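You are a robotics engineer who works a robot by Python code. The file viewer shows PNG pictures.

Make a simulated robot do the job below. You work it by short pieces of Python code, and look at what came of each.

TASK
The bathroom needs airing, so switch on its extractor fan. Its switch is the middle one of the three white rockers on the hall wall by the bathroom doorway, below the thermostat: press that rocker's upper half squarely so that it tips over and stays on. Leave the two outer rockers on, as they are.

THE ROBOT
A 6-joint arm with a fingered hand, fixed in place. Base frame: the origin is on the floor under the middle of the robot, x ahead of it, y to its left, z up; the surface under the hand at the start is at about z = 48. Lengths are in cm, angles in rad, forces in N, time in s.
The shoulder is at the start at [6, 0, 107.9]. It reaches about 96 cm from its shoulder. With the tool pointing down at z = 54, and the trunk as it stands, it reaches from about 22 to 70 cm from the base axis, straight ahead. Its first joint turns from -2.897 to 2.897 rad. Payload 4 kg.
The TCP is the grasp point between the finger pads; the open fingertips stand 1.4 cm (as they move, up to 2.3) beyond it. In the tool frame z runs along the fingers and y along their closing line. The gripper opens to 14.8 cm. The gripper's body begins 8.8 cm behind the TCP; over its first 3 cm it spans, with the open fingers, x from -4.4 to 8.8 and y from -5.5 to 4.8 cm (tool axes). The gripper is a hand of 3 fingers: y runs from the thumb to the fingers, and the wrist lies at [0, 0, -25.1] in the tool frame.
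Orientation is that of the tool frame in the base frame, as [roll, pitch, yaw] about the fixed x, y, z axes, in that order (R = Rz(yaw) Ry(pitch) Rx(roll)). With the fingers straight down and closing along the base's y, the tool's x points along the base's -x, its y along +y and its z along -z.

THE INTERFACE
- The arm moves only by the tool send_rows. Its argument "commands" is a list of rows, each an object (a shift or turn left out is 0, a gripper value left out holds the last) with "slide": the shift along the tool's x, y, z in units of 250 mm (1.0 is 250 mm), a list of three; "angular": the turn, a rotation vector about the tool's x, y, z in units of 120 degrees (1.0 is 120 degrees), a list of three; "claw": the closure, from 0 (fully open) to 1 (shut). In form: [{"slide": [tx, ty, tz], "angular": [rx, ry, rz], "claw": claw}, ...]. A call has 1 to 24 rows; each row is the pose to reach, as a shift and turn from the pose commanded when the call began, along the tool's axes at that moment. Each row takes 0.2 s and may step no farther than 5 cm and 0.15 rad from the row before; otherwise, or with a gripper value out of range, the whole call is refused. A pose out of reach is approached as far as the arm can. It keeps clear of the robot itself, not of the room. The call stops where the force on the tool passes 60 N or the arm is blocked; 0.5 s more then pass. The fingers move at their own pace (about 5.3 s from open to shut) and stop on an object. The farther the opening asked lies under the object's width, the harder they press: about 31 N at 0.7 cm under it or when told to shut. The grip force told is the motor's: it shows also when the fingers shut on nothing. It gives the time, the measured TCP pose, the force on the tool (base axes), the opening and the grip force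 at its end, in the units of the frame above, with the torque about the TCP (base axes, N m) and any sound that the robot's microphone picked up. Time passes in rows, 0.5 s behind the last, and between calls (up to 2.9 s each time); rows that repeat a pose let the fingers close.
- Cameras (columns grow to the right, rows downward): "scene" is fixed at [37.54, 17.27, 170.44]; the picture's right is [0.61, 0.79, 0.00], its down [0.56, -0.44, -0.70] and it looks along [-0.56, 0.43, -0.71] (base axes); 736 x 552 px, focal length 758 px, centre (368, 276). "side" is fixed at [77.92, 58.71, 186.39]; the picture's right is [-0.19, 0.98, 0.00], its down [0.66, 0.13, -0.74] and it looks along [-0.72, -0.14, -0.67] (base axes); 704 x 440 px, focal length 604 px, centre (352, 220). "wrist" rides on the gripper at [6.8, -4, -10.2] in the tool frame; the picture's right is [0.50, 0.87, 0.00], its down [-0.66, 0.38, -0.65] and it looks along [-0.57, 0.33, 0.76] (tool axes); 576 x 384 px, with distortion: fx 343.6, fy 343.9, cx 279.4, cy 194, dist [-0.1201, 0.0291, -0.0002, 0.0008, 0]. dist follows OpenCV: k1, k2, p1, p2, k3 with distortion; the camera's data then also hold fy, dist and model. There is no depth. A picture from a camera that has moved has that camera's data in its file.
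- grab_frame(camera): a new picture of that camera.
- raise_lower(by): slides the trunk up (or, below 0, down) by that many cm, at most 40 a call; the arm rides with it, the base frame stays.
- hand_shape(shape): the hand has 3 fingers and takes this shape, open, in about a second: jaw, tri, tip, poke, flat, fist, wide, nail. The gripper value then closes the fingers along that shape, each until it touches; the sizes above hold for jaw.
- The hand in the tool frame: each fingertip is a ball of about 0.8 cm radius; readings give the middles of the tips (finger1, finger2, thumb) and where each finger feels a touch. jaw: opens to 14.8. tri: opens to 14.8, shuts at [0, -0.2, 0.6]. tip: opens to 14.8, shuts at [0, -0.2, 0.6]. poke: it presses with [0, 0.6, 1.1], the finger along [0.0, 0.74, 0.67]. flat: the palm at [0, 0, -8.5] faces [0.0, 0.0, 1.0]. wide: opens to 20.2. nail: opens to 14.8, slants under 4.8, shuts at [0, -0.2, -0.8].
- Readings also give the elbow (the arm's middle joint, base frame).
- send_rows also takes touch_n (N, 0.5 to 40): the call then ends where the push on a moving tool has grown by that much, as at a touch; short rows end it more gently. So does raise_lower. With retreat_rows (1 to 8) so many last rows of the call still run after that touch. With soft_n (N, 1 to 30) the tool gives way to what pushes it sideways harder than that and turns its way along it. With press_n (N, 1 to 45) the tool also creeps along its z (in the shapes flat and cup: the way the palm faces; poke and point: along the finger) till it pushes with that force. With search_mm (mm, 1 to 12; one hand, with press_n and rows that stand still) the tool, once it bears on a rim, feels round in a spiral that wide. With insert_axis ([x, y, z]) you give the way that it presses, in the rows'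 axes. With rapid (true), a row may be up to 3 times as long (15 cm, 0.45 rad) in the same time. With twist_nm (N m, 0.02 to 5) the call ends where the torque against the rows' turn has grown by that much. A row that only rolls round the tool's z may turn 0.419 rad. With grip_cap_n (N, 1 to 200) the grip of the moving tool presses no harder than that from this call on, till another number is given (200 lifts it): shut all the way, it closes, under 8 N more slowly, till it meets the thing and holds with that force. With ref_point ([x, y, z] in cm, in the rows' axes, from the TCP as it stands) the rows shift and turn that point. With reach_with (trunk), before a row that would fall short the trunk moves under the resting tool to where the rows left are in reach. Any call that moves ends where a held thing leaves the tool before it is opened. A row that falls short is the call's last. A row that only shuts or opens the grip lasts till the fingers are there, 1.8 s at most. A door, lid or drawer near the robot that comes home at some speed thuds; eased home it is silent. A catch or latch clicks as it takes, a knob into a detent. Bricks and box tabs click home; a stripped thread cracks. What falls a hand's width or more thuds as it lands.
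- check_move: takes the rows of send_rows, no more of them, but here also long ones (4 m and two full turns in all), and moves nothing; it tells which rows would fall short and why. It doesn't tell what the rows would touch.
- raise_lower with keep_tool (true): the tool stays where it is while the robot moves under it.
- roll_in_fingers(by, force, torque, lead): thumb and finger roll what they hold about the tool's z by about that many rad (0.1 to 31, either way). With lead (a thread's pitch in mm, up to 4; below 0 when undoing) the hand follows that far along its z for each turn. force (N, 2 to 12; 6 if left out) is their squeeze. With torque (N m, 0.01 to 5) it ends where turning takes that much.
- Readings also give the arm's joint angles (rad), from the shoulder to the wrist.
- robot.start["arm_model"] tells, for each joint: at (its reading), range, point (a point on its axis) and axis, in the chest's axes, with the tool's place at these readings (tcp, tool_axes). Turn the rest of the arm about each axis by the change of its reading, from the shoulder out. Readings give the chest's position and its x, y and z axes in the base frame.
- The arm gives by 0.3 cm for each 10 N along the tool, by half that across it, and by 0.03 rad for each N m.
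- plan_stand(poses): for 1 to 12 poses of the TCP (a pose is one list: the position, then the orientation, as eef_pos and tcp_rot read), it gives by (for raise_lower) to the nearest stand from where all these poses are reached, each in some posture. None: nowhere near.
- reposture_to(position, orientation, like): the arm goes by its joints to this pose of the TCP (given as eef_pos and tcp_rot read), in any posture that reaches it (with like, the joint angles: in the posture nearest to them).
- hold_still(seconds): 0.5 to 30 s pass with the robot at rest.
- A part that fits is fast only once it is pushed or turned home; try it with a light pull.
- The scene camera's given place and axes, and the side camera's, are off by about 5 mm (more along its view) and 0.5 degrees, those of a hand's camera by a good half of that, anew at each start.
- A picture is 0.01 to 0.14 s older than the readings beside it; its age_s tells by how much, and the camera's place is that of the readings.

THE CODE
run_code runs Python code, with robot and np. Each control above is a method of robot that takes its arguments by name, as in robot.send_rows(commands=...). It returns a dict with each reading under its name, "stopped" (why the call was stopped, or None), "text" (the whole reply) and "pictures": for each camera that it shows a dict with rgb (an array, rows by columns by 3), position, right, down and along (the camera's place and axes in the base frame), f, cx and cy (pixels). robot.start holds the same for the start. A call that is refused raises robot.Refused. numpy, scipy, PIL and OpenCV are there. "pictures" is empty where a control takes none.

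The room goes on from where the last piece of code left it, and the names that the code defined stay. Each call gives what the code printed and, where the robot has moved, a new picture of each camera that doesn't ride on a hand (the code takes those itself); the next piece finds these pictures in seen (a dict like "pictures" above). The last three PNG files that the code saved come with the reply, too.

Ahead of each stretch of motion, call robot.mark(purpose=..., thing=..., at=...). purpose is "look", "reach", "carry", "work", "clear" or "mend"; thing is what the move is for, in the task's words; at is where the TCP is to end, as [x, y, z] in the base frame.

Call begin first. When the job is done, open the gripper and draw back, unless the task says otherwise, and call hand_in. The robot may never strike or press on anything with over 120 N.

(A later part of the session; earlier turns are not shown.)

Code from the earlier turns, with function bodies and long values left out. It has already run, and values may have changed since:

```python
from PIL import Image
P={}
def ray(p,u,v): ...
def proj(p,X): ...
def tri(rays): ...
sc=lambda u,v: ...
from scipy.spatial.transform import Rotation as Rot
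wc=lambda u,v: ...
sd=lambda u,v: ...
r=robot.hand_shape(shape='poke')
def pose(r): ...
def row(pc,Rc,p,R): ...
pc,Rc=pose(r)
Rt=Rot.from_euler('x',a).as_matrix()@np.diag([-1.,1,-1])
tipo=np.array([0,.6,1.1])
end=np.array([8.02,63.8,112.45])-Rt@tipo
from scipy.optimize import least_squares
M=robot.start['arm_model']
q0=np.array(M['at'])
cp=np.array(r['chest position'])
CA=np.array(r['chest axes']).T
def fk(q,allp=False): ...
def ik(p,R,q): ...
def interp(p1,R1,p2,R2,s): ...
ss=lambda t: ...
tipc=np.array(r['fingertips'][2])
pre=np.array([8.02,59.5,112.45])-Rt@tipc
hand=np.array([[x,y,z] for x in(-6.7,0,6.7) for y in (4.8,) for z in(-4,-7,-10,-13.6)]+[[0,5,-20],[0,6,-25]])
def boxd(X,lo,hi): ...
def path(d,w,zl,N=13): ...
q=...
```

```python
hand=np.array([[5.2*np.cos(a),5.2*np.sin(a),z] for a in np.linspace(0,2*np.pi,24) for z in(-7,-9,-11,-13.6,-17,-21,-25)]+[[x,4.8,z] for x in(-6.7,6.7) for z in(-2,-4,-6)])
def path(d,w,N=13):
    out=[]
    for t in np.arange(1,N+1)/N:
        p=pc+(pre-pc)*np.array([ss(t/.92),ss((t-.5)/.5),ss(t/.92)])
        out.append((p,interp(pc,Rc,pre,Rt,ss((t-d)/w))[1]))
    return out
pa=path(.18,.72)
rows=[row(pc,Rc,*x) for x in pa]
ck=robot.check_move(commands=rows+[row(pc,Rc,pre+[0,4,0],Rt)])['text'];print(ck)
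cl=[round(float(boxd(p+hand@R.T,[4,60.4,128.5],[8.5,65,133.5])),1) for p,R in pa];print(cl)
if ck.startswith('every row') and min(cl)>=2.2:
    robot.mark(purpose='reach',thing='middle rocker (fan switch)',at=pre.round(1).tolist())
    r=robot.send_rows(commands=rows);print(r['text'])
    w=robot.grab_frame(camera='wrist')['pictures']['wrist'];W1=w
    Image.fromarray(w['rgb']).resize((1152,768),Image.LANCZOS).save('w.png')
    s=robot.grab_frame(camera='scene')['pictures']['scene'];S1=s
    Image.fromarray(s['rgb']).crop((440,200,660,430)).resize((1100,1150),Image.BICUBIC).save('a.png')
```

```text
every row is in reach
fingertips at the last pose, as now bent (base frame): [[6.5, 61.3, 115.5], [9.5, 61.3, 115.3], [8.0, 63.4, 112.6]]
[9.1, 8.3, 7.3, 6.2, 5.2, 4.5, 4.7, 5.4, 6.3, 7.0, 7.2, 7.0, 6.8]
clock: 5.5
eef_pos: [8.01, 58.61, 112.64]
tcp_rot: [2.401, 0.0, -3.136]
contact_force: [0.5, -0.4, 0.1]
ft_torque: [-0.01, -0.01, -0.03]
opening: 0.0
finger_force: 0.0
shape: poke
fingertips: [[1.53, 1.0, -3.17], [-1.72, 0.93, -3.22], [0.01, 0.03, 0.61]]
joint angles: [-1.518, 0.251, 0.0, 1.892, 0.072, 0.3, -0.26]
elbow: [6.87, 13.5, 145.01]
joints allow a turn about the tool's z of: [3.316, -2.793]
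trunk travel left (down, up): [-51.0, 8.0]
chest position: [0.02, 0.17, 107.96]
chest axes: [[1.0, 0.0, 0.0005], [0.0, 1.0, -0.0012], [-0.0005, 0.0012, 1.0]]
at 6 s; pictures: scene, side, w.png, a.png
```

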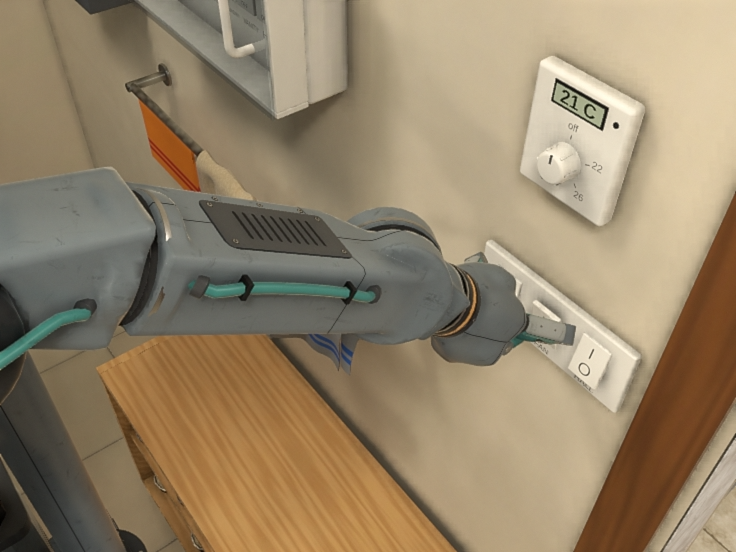

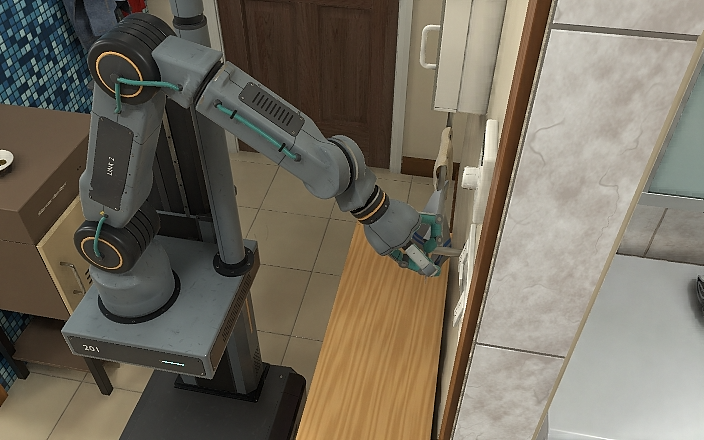

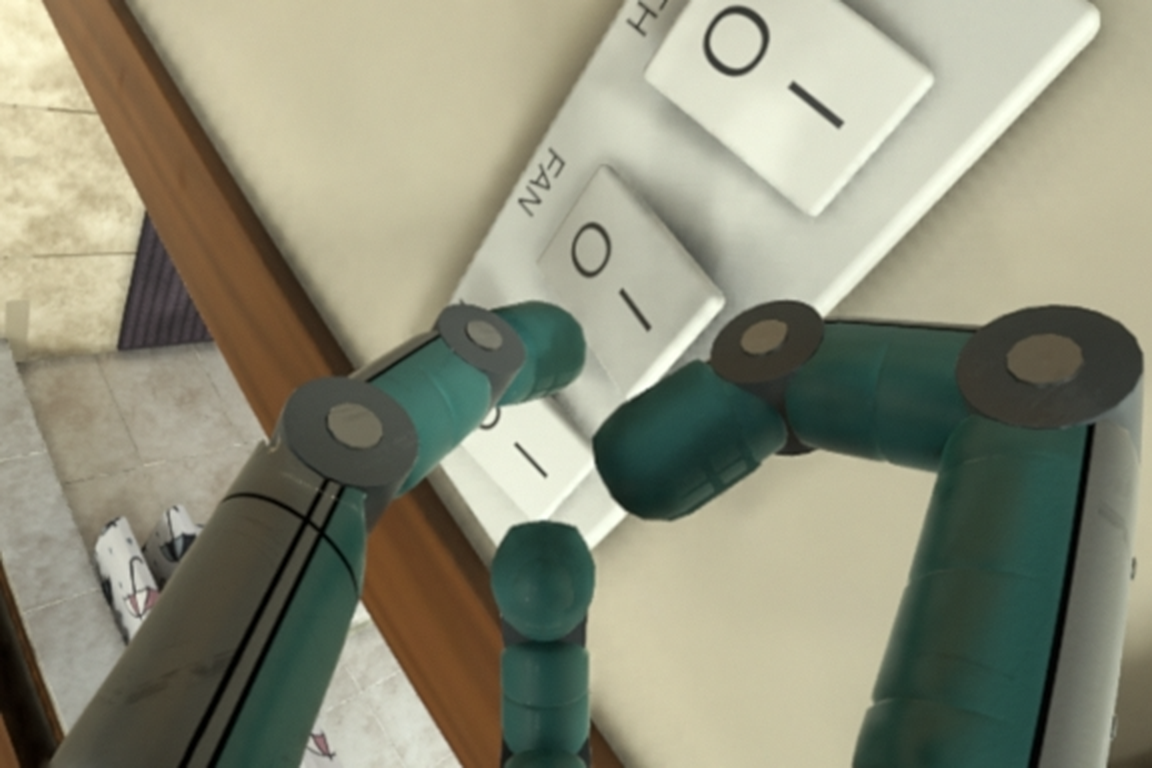

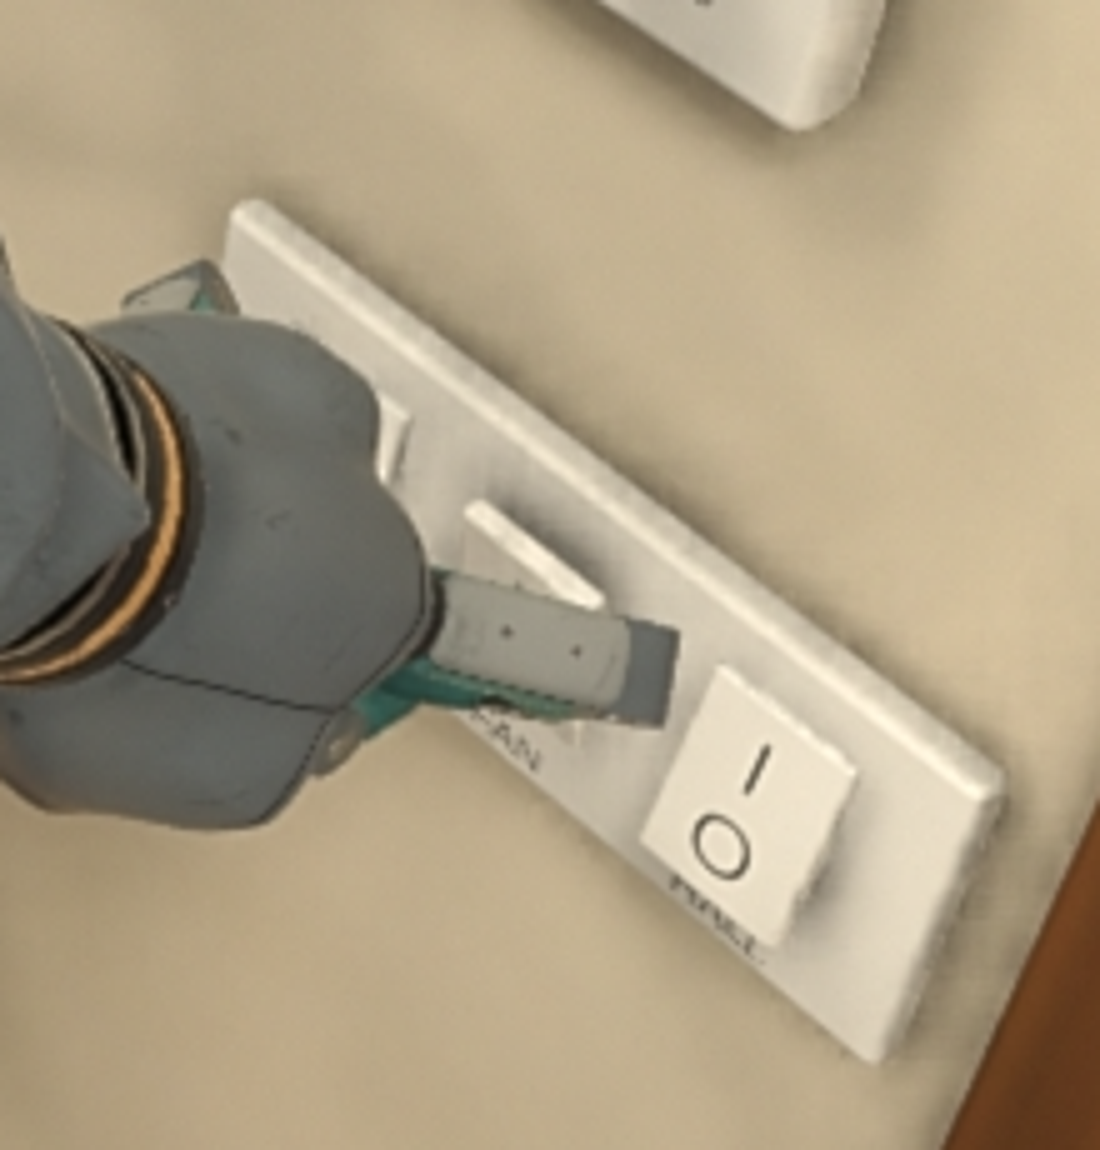

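```python
for k,(a,b,c) in {'O_m':(sc(413,565),wc(311,601),(591/2,250/2)),'I_m':(sc(418,502),wc(281,710),(635/2,310/2)),'O_l':(sc(200,398),wc(468,402),(736/2,41/2)),'I_r':(sc(657,669),wc(154,882),(531/2,460/2)),'top_l':(sc(366,415),wc(312,735),(716/2,295/2))}.items():
    A,B,C=ray(P['scene'],*a),ray(P['wrist'],*b),ray(W1,*c)
    print(k,[(X.round(2).tolist(),e) for X,e in (tri([A,B,C]),tri([B,C]),tri([A,C]))])
p1,R1=pose(r)
for t in r['fingertips']:
    X=p1+R1@np.array(t);print(X.round(2),proj(W1,X)*2)
print(R1@np.array([0,.74,.67]), p1+R1@tipo)
```

```text
O_m [([8.15, 63.12, 109.76], [0.21, 0.13, 0.31]), ([8.61, 63.44, 109.37], [0.08, 0.08]), ([8.15, 62.96, 109.82], [0.25, 0.25])]
I_m [([8.14, 62.77, 111.91], [0.26, 0.12, 0.35]), ([8.64, 63.09, 111.54], [0.08, 0.08]), ([8.14, 62.64, 111.94], [0.3, 0.3])]
O_l [([2.23, 62.8, 109.94], [0.3, 0.09, 0.35]), ([2.54, 63.05, 109.58], [0.07, 0.07]), ([2.27, 62.62, 110.04], [0.32, 0.32])]
I_r [([14.05, 63.13, 112.1], [0.21, 0.15, 0.33]), ([14.8, 63.54, 111.7], [0.08, 0.08]), ([14.02, 63.03, 112.08], [0.26, 0.26])]
top_l [([6.48, 62.67, 113.21], [0.24, 0.08, 0.29]), ([6.78, 62.84, 112.98], [0.11, 0.11]), ([6.46, 62.66, 113.16], [0.26, 0.26])]
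[  6.49  57.2  115.65] [672.1105559  438.39300436]
[  9.74  57.13 115.64] [555.27355313 556.34948838]
[  8.    59.04 112.21] [560.16037063 329.48012695]
[-0.00558276  0.99822136  0.00479073] [  8.00337252  59.79502075 112.23295958]
at 6 s; pictures: none, as the robot has not moved
```

```python
ds=[.5,1.0,1.5,2.0,2.4]+list(np.arange(2.6,4.45,.18))
rows=[row(p1,R1,p1+np.array([.25*min(d/2,1),d,-0.03*min(d/2,1)]),R1) for d in ds]
robot.mark(purpose='work',thing="middle rocker's upper half (fan switch)",at=(p1+[.25,3.7,0]).round(1).tolist())
r=robot.send_rows(commands=rows,touch_n=8);print(r['text'])
p2,R2=pose(r);print(p2+R2@np.array(r['fingertips'][2]))
w=robot.grab_frame(camera='wrist')['pictures']['wrist'];W2=w
Image.fromarray(w['rgb']).resize((1152,768),Image.LANCZOS).save('w.png')
s=robot.grab_frame(camera='side')['pictures']['side']
Image.fromarray(s['rgb']).crop((380,190,510,340)).resize((910,1050),Image.BICUBIC).save('b.png')
```

```text
clock: 9.3
eef_pos: [8.27, 62.35, 112.71]
tcp_rot: [2.402, 0.001, -3.139]
contact_force: [0.2, -2.7, 0.6]
ft_torque: [-0.05, 0.0, 0.01]
opening: 0.0
finger_force: 0.0
shape: poke
fingertips: [[1.53, 1.0, -3.17], [-1.72, 0.93, -3.22], [0.01, 0.03, 0.61]]
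touch: [-, -, [-0.14, 0.1, 1.51]]
joint angles: [-1.517, 0.34, 0.0, 1.756, 0.037, 0.36, -0.253]
elbow: [6.92, 16.86, 143.63]
joints allow a turn about the tool's z of: [3.142, -2.793]
trunk travel left (down, up): [-51.0, 8.0]
chest position: [-0.14, 0.09, 107.99]
chest axes: [[1.0, 0.0, 0.0005], [0.0, 1.0, -0.0009], [-0.0005, 0.0009, 1.0]]
heard: click
stopped in row 16: the force on the tool changed by as much as was asked; the commanded pose now lies on the row's line, as far along as the tool got
[  8.25930707  62.78326812 112.2795765 ]
at 10 s; pictures: scene, side, w.png, b.png
```

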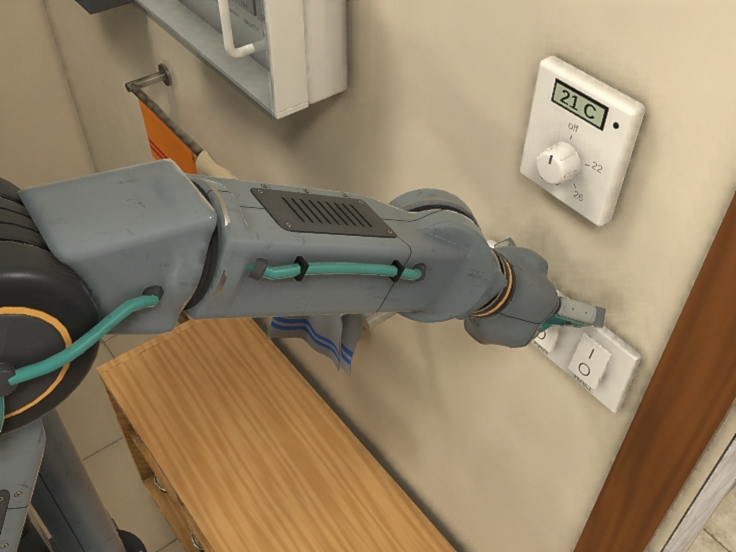

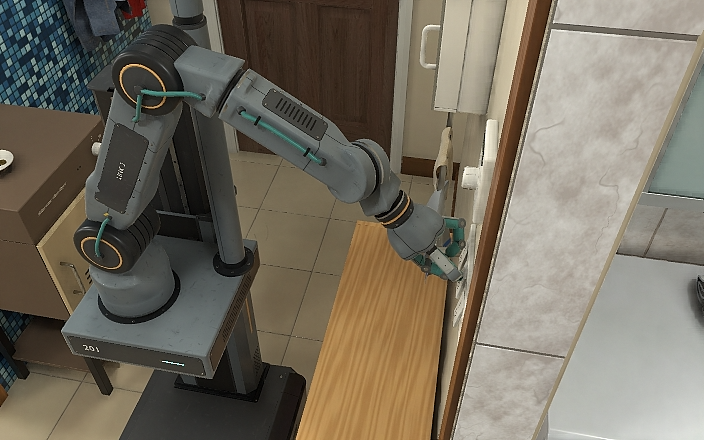

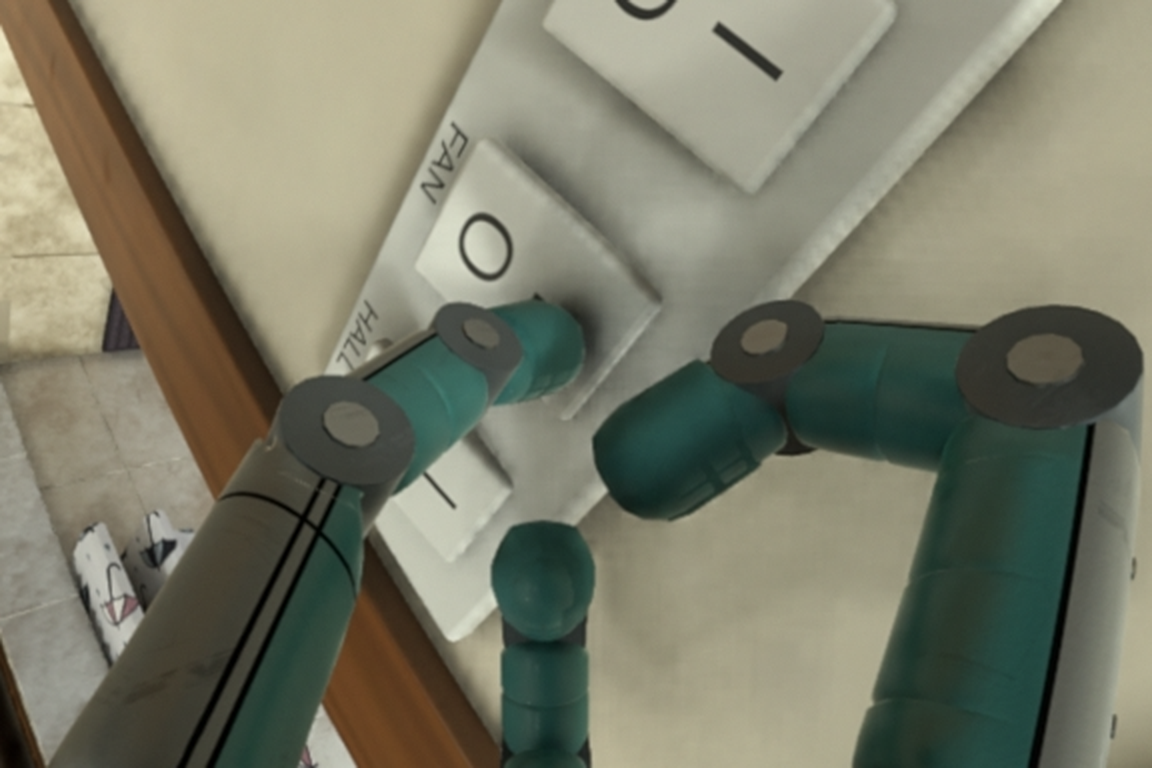

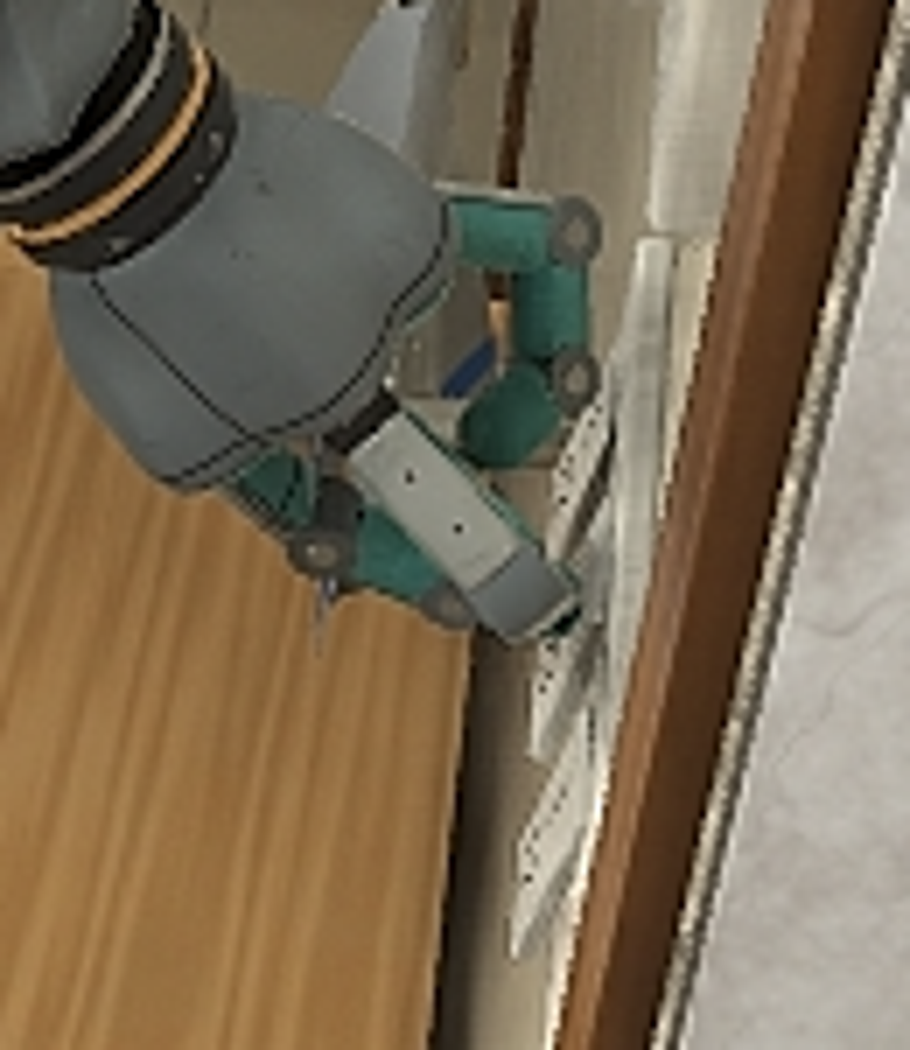

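```python
tg=[p2+np.array([0,-d,h]) for d,h in((1,0),(3,0),(5.8,.6),(8.6,1.6),(10.8,2.5),(12,3))]
rows=[row(p2,R2,x,R2) for x in tg]
q=np.array(r['joint angles'])
for x in tg: q,e=ik(x,R2,q);print(q.round(2))
ck=robot.check_move(commands=rows)['text'];print(ck)
if ck.startswith('every row'):
    robot.mark(purpose='clear',thing='middle rocker (fan switch)',at=tg[-1].round(1).tolist())
    r=robot.send_rows(commands=rows);print(r['text'])
    w=robot.grab_frame(camera='wrist')['pictures']['wrist']
    Image.fromarray(w['rgb']).resize((1152,768),Image.LANCZOS).save('w.png')
    s=robot.grab_frame(camera='scene')['pictures']['scene']
    Image.fromarray(s['rgb']).crop((460,220,660,430)).resize((1000,1050),Image.BICUBIC).save('a.png')
```

```text
[-1.52  0.32 -0.    1.8   0.04  0.34 -0.24]
[-1.52  0.27 -0.    1.87  0.06  0.31 -0.25]
[-1.51  0.2   0.    1.95  0.08  0.3  -0.27]
[-1.51  0.12  0.    2.02  0.08  0.31 -0.28]
[-1.51  0.06 -0.    2.06  0.08  0.33 -0.28]
[-1.5   0.03  0.    2.09  0.07  0.34 -0.29]
every row is in reach
fingertips at the last pose, as now bent (base frame): [[6.7, 49.1, 118.6], [10.0, 49.0, 118.6], [8.3, 50.9, 115.1]]
clock: 13.5
eef_pos: [8.23, 50.45, 115.57]
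tcp_rot: [2.4, 0.0, -3.139]
contact_force: [-0.4, -0.1, 0.4]
ft_torque: [-0.01, 0.0, 0.0]
opening: 0.0
finger_force: 0.1
shape: poke
fingertips: [[1.53, 1.0, -3.17], [-1.72, 0.93, -3.22], [0.01, 0.03, 0.61]]
joint angles: [-1.503, 0.028, 0.0, 2.087, 0.087, 0.335, -0.302]
elbow: [6.1, 4.97, 147.01]
joints allow a turn about the tool's z of: [3.316, -2.793]
trunk travel left (down, up): [-51.0, 8.0]
chest position: [-0.14, 0.09, 107.99]
chest axes: [[1.0, 0.0, 0.0005], [0.0, 1.0, -0.0009], [-0.0005, 0.0009, 1.0]]
at 14 s; pictures: scene, side, w.png, a.png
```

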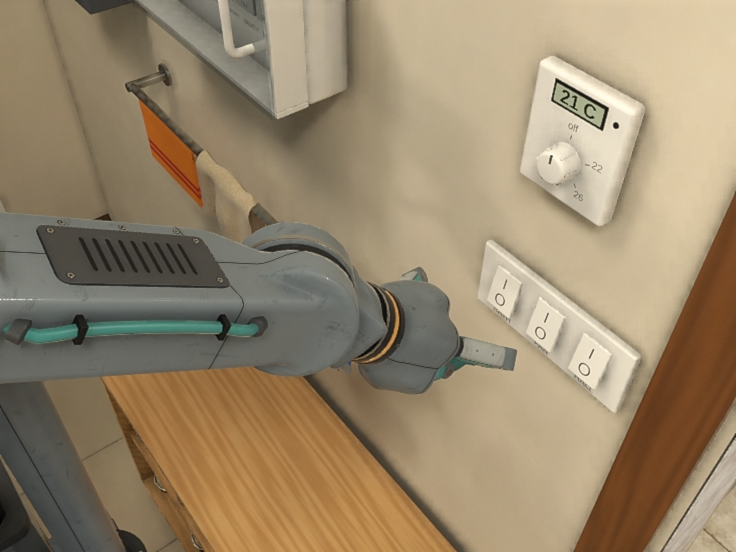

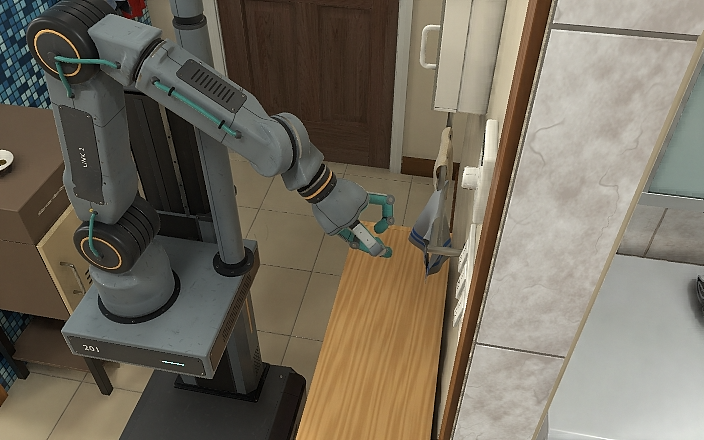

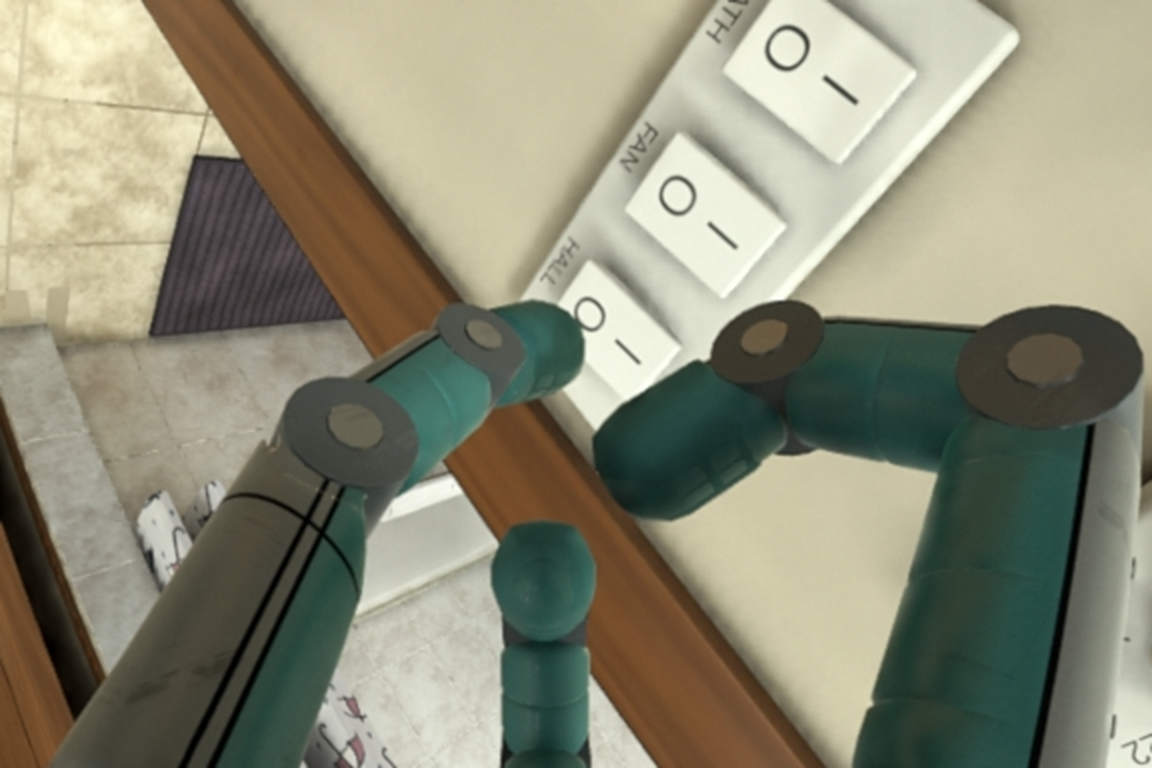

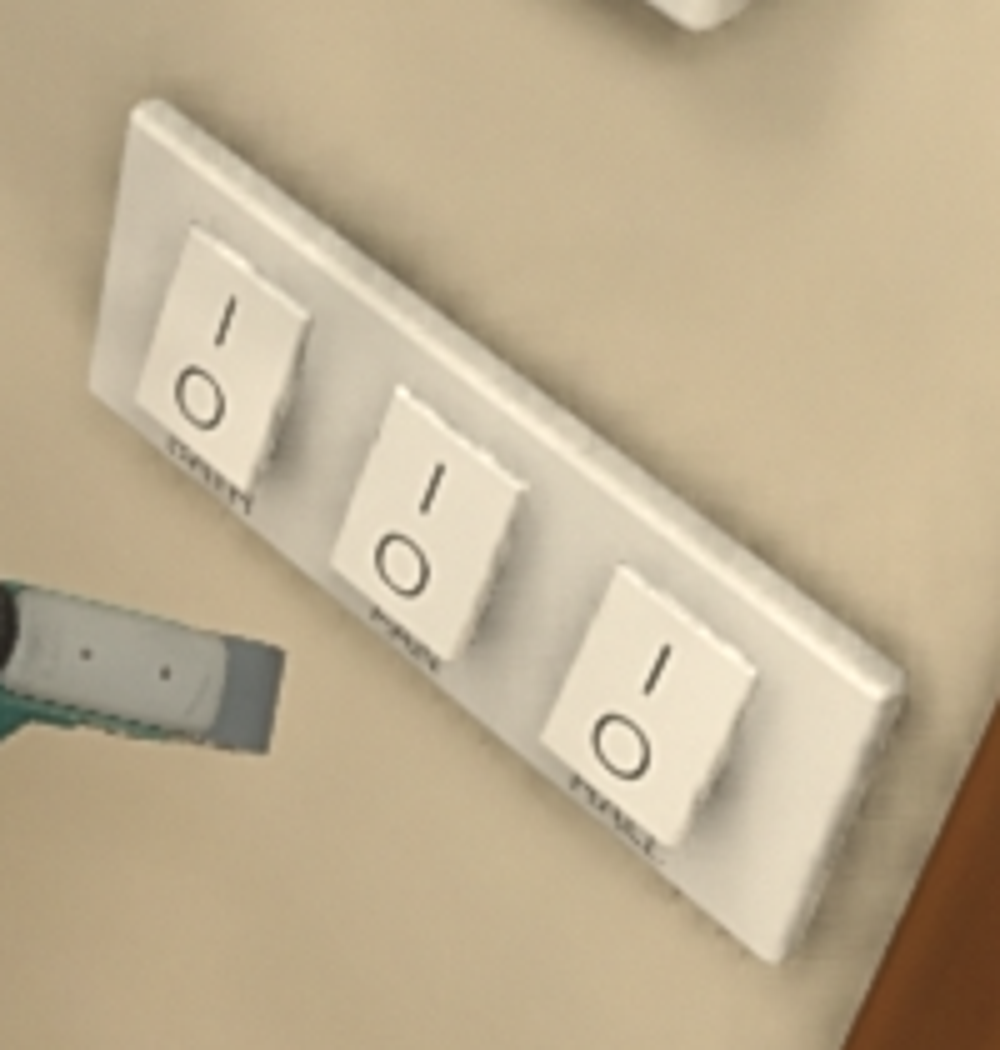

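```python
robot.mark(purpose='clear',thing='middle rocker (fan switch)',at=r['eef_pos'] if isinstance(r['eef_pos'],list) else list(map(float,r['eef_pos'])))
r=robot.hand_shape(shape='jaw');print(r['text'])
```

```text
clock: 15.0
eef_pos: [8.23, 50.48, 115.58]
tcp_rot: [2.401, -0.001, -3.138]
contact_force: [0.0, 0.3, -0.1]
ft_torque: [0.03, -0.02, 0.01]
opening: 14.6
finger_force: 0.0
shape: jaw
fingertips: [[6.87, 4.01, 0.56], [-6.89, 3.97, 0.58], [0.04, -8.0, 0.65]]
joint angles: [-1.503, 0.028, 0.0, 2.086, 0.084, 0.339, -0.302]
elbow: [6.26, 4.89, 146.93]
trunk travel left (down, up): [-51.0, 8.0]
chest position: [-0.14, 0.09, 107.99]
chest axes: [[1.0, 0.0, 0.0005], [0.0, 1.0, -0.001], [-0.0005, 0.001, 1.0]]
at 15 s; pictures: scene, side
```

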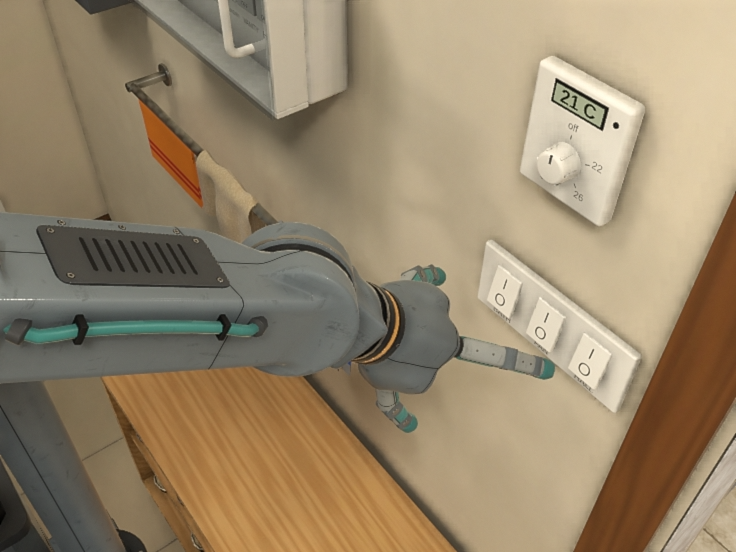

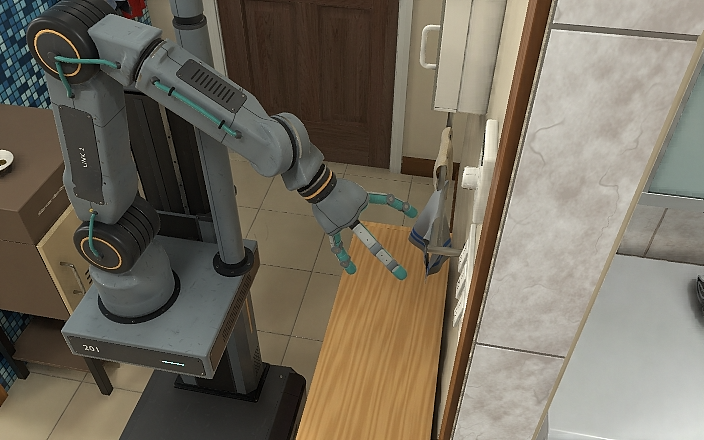

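Request:
hand_in()

```text
Handed in.
```

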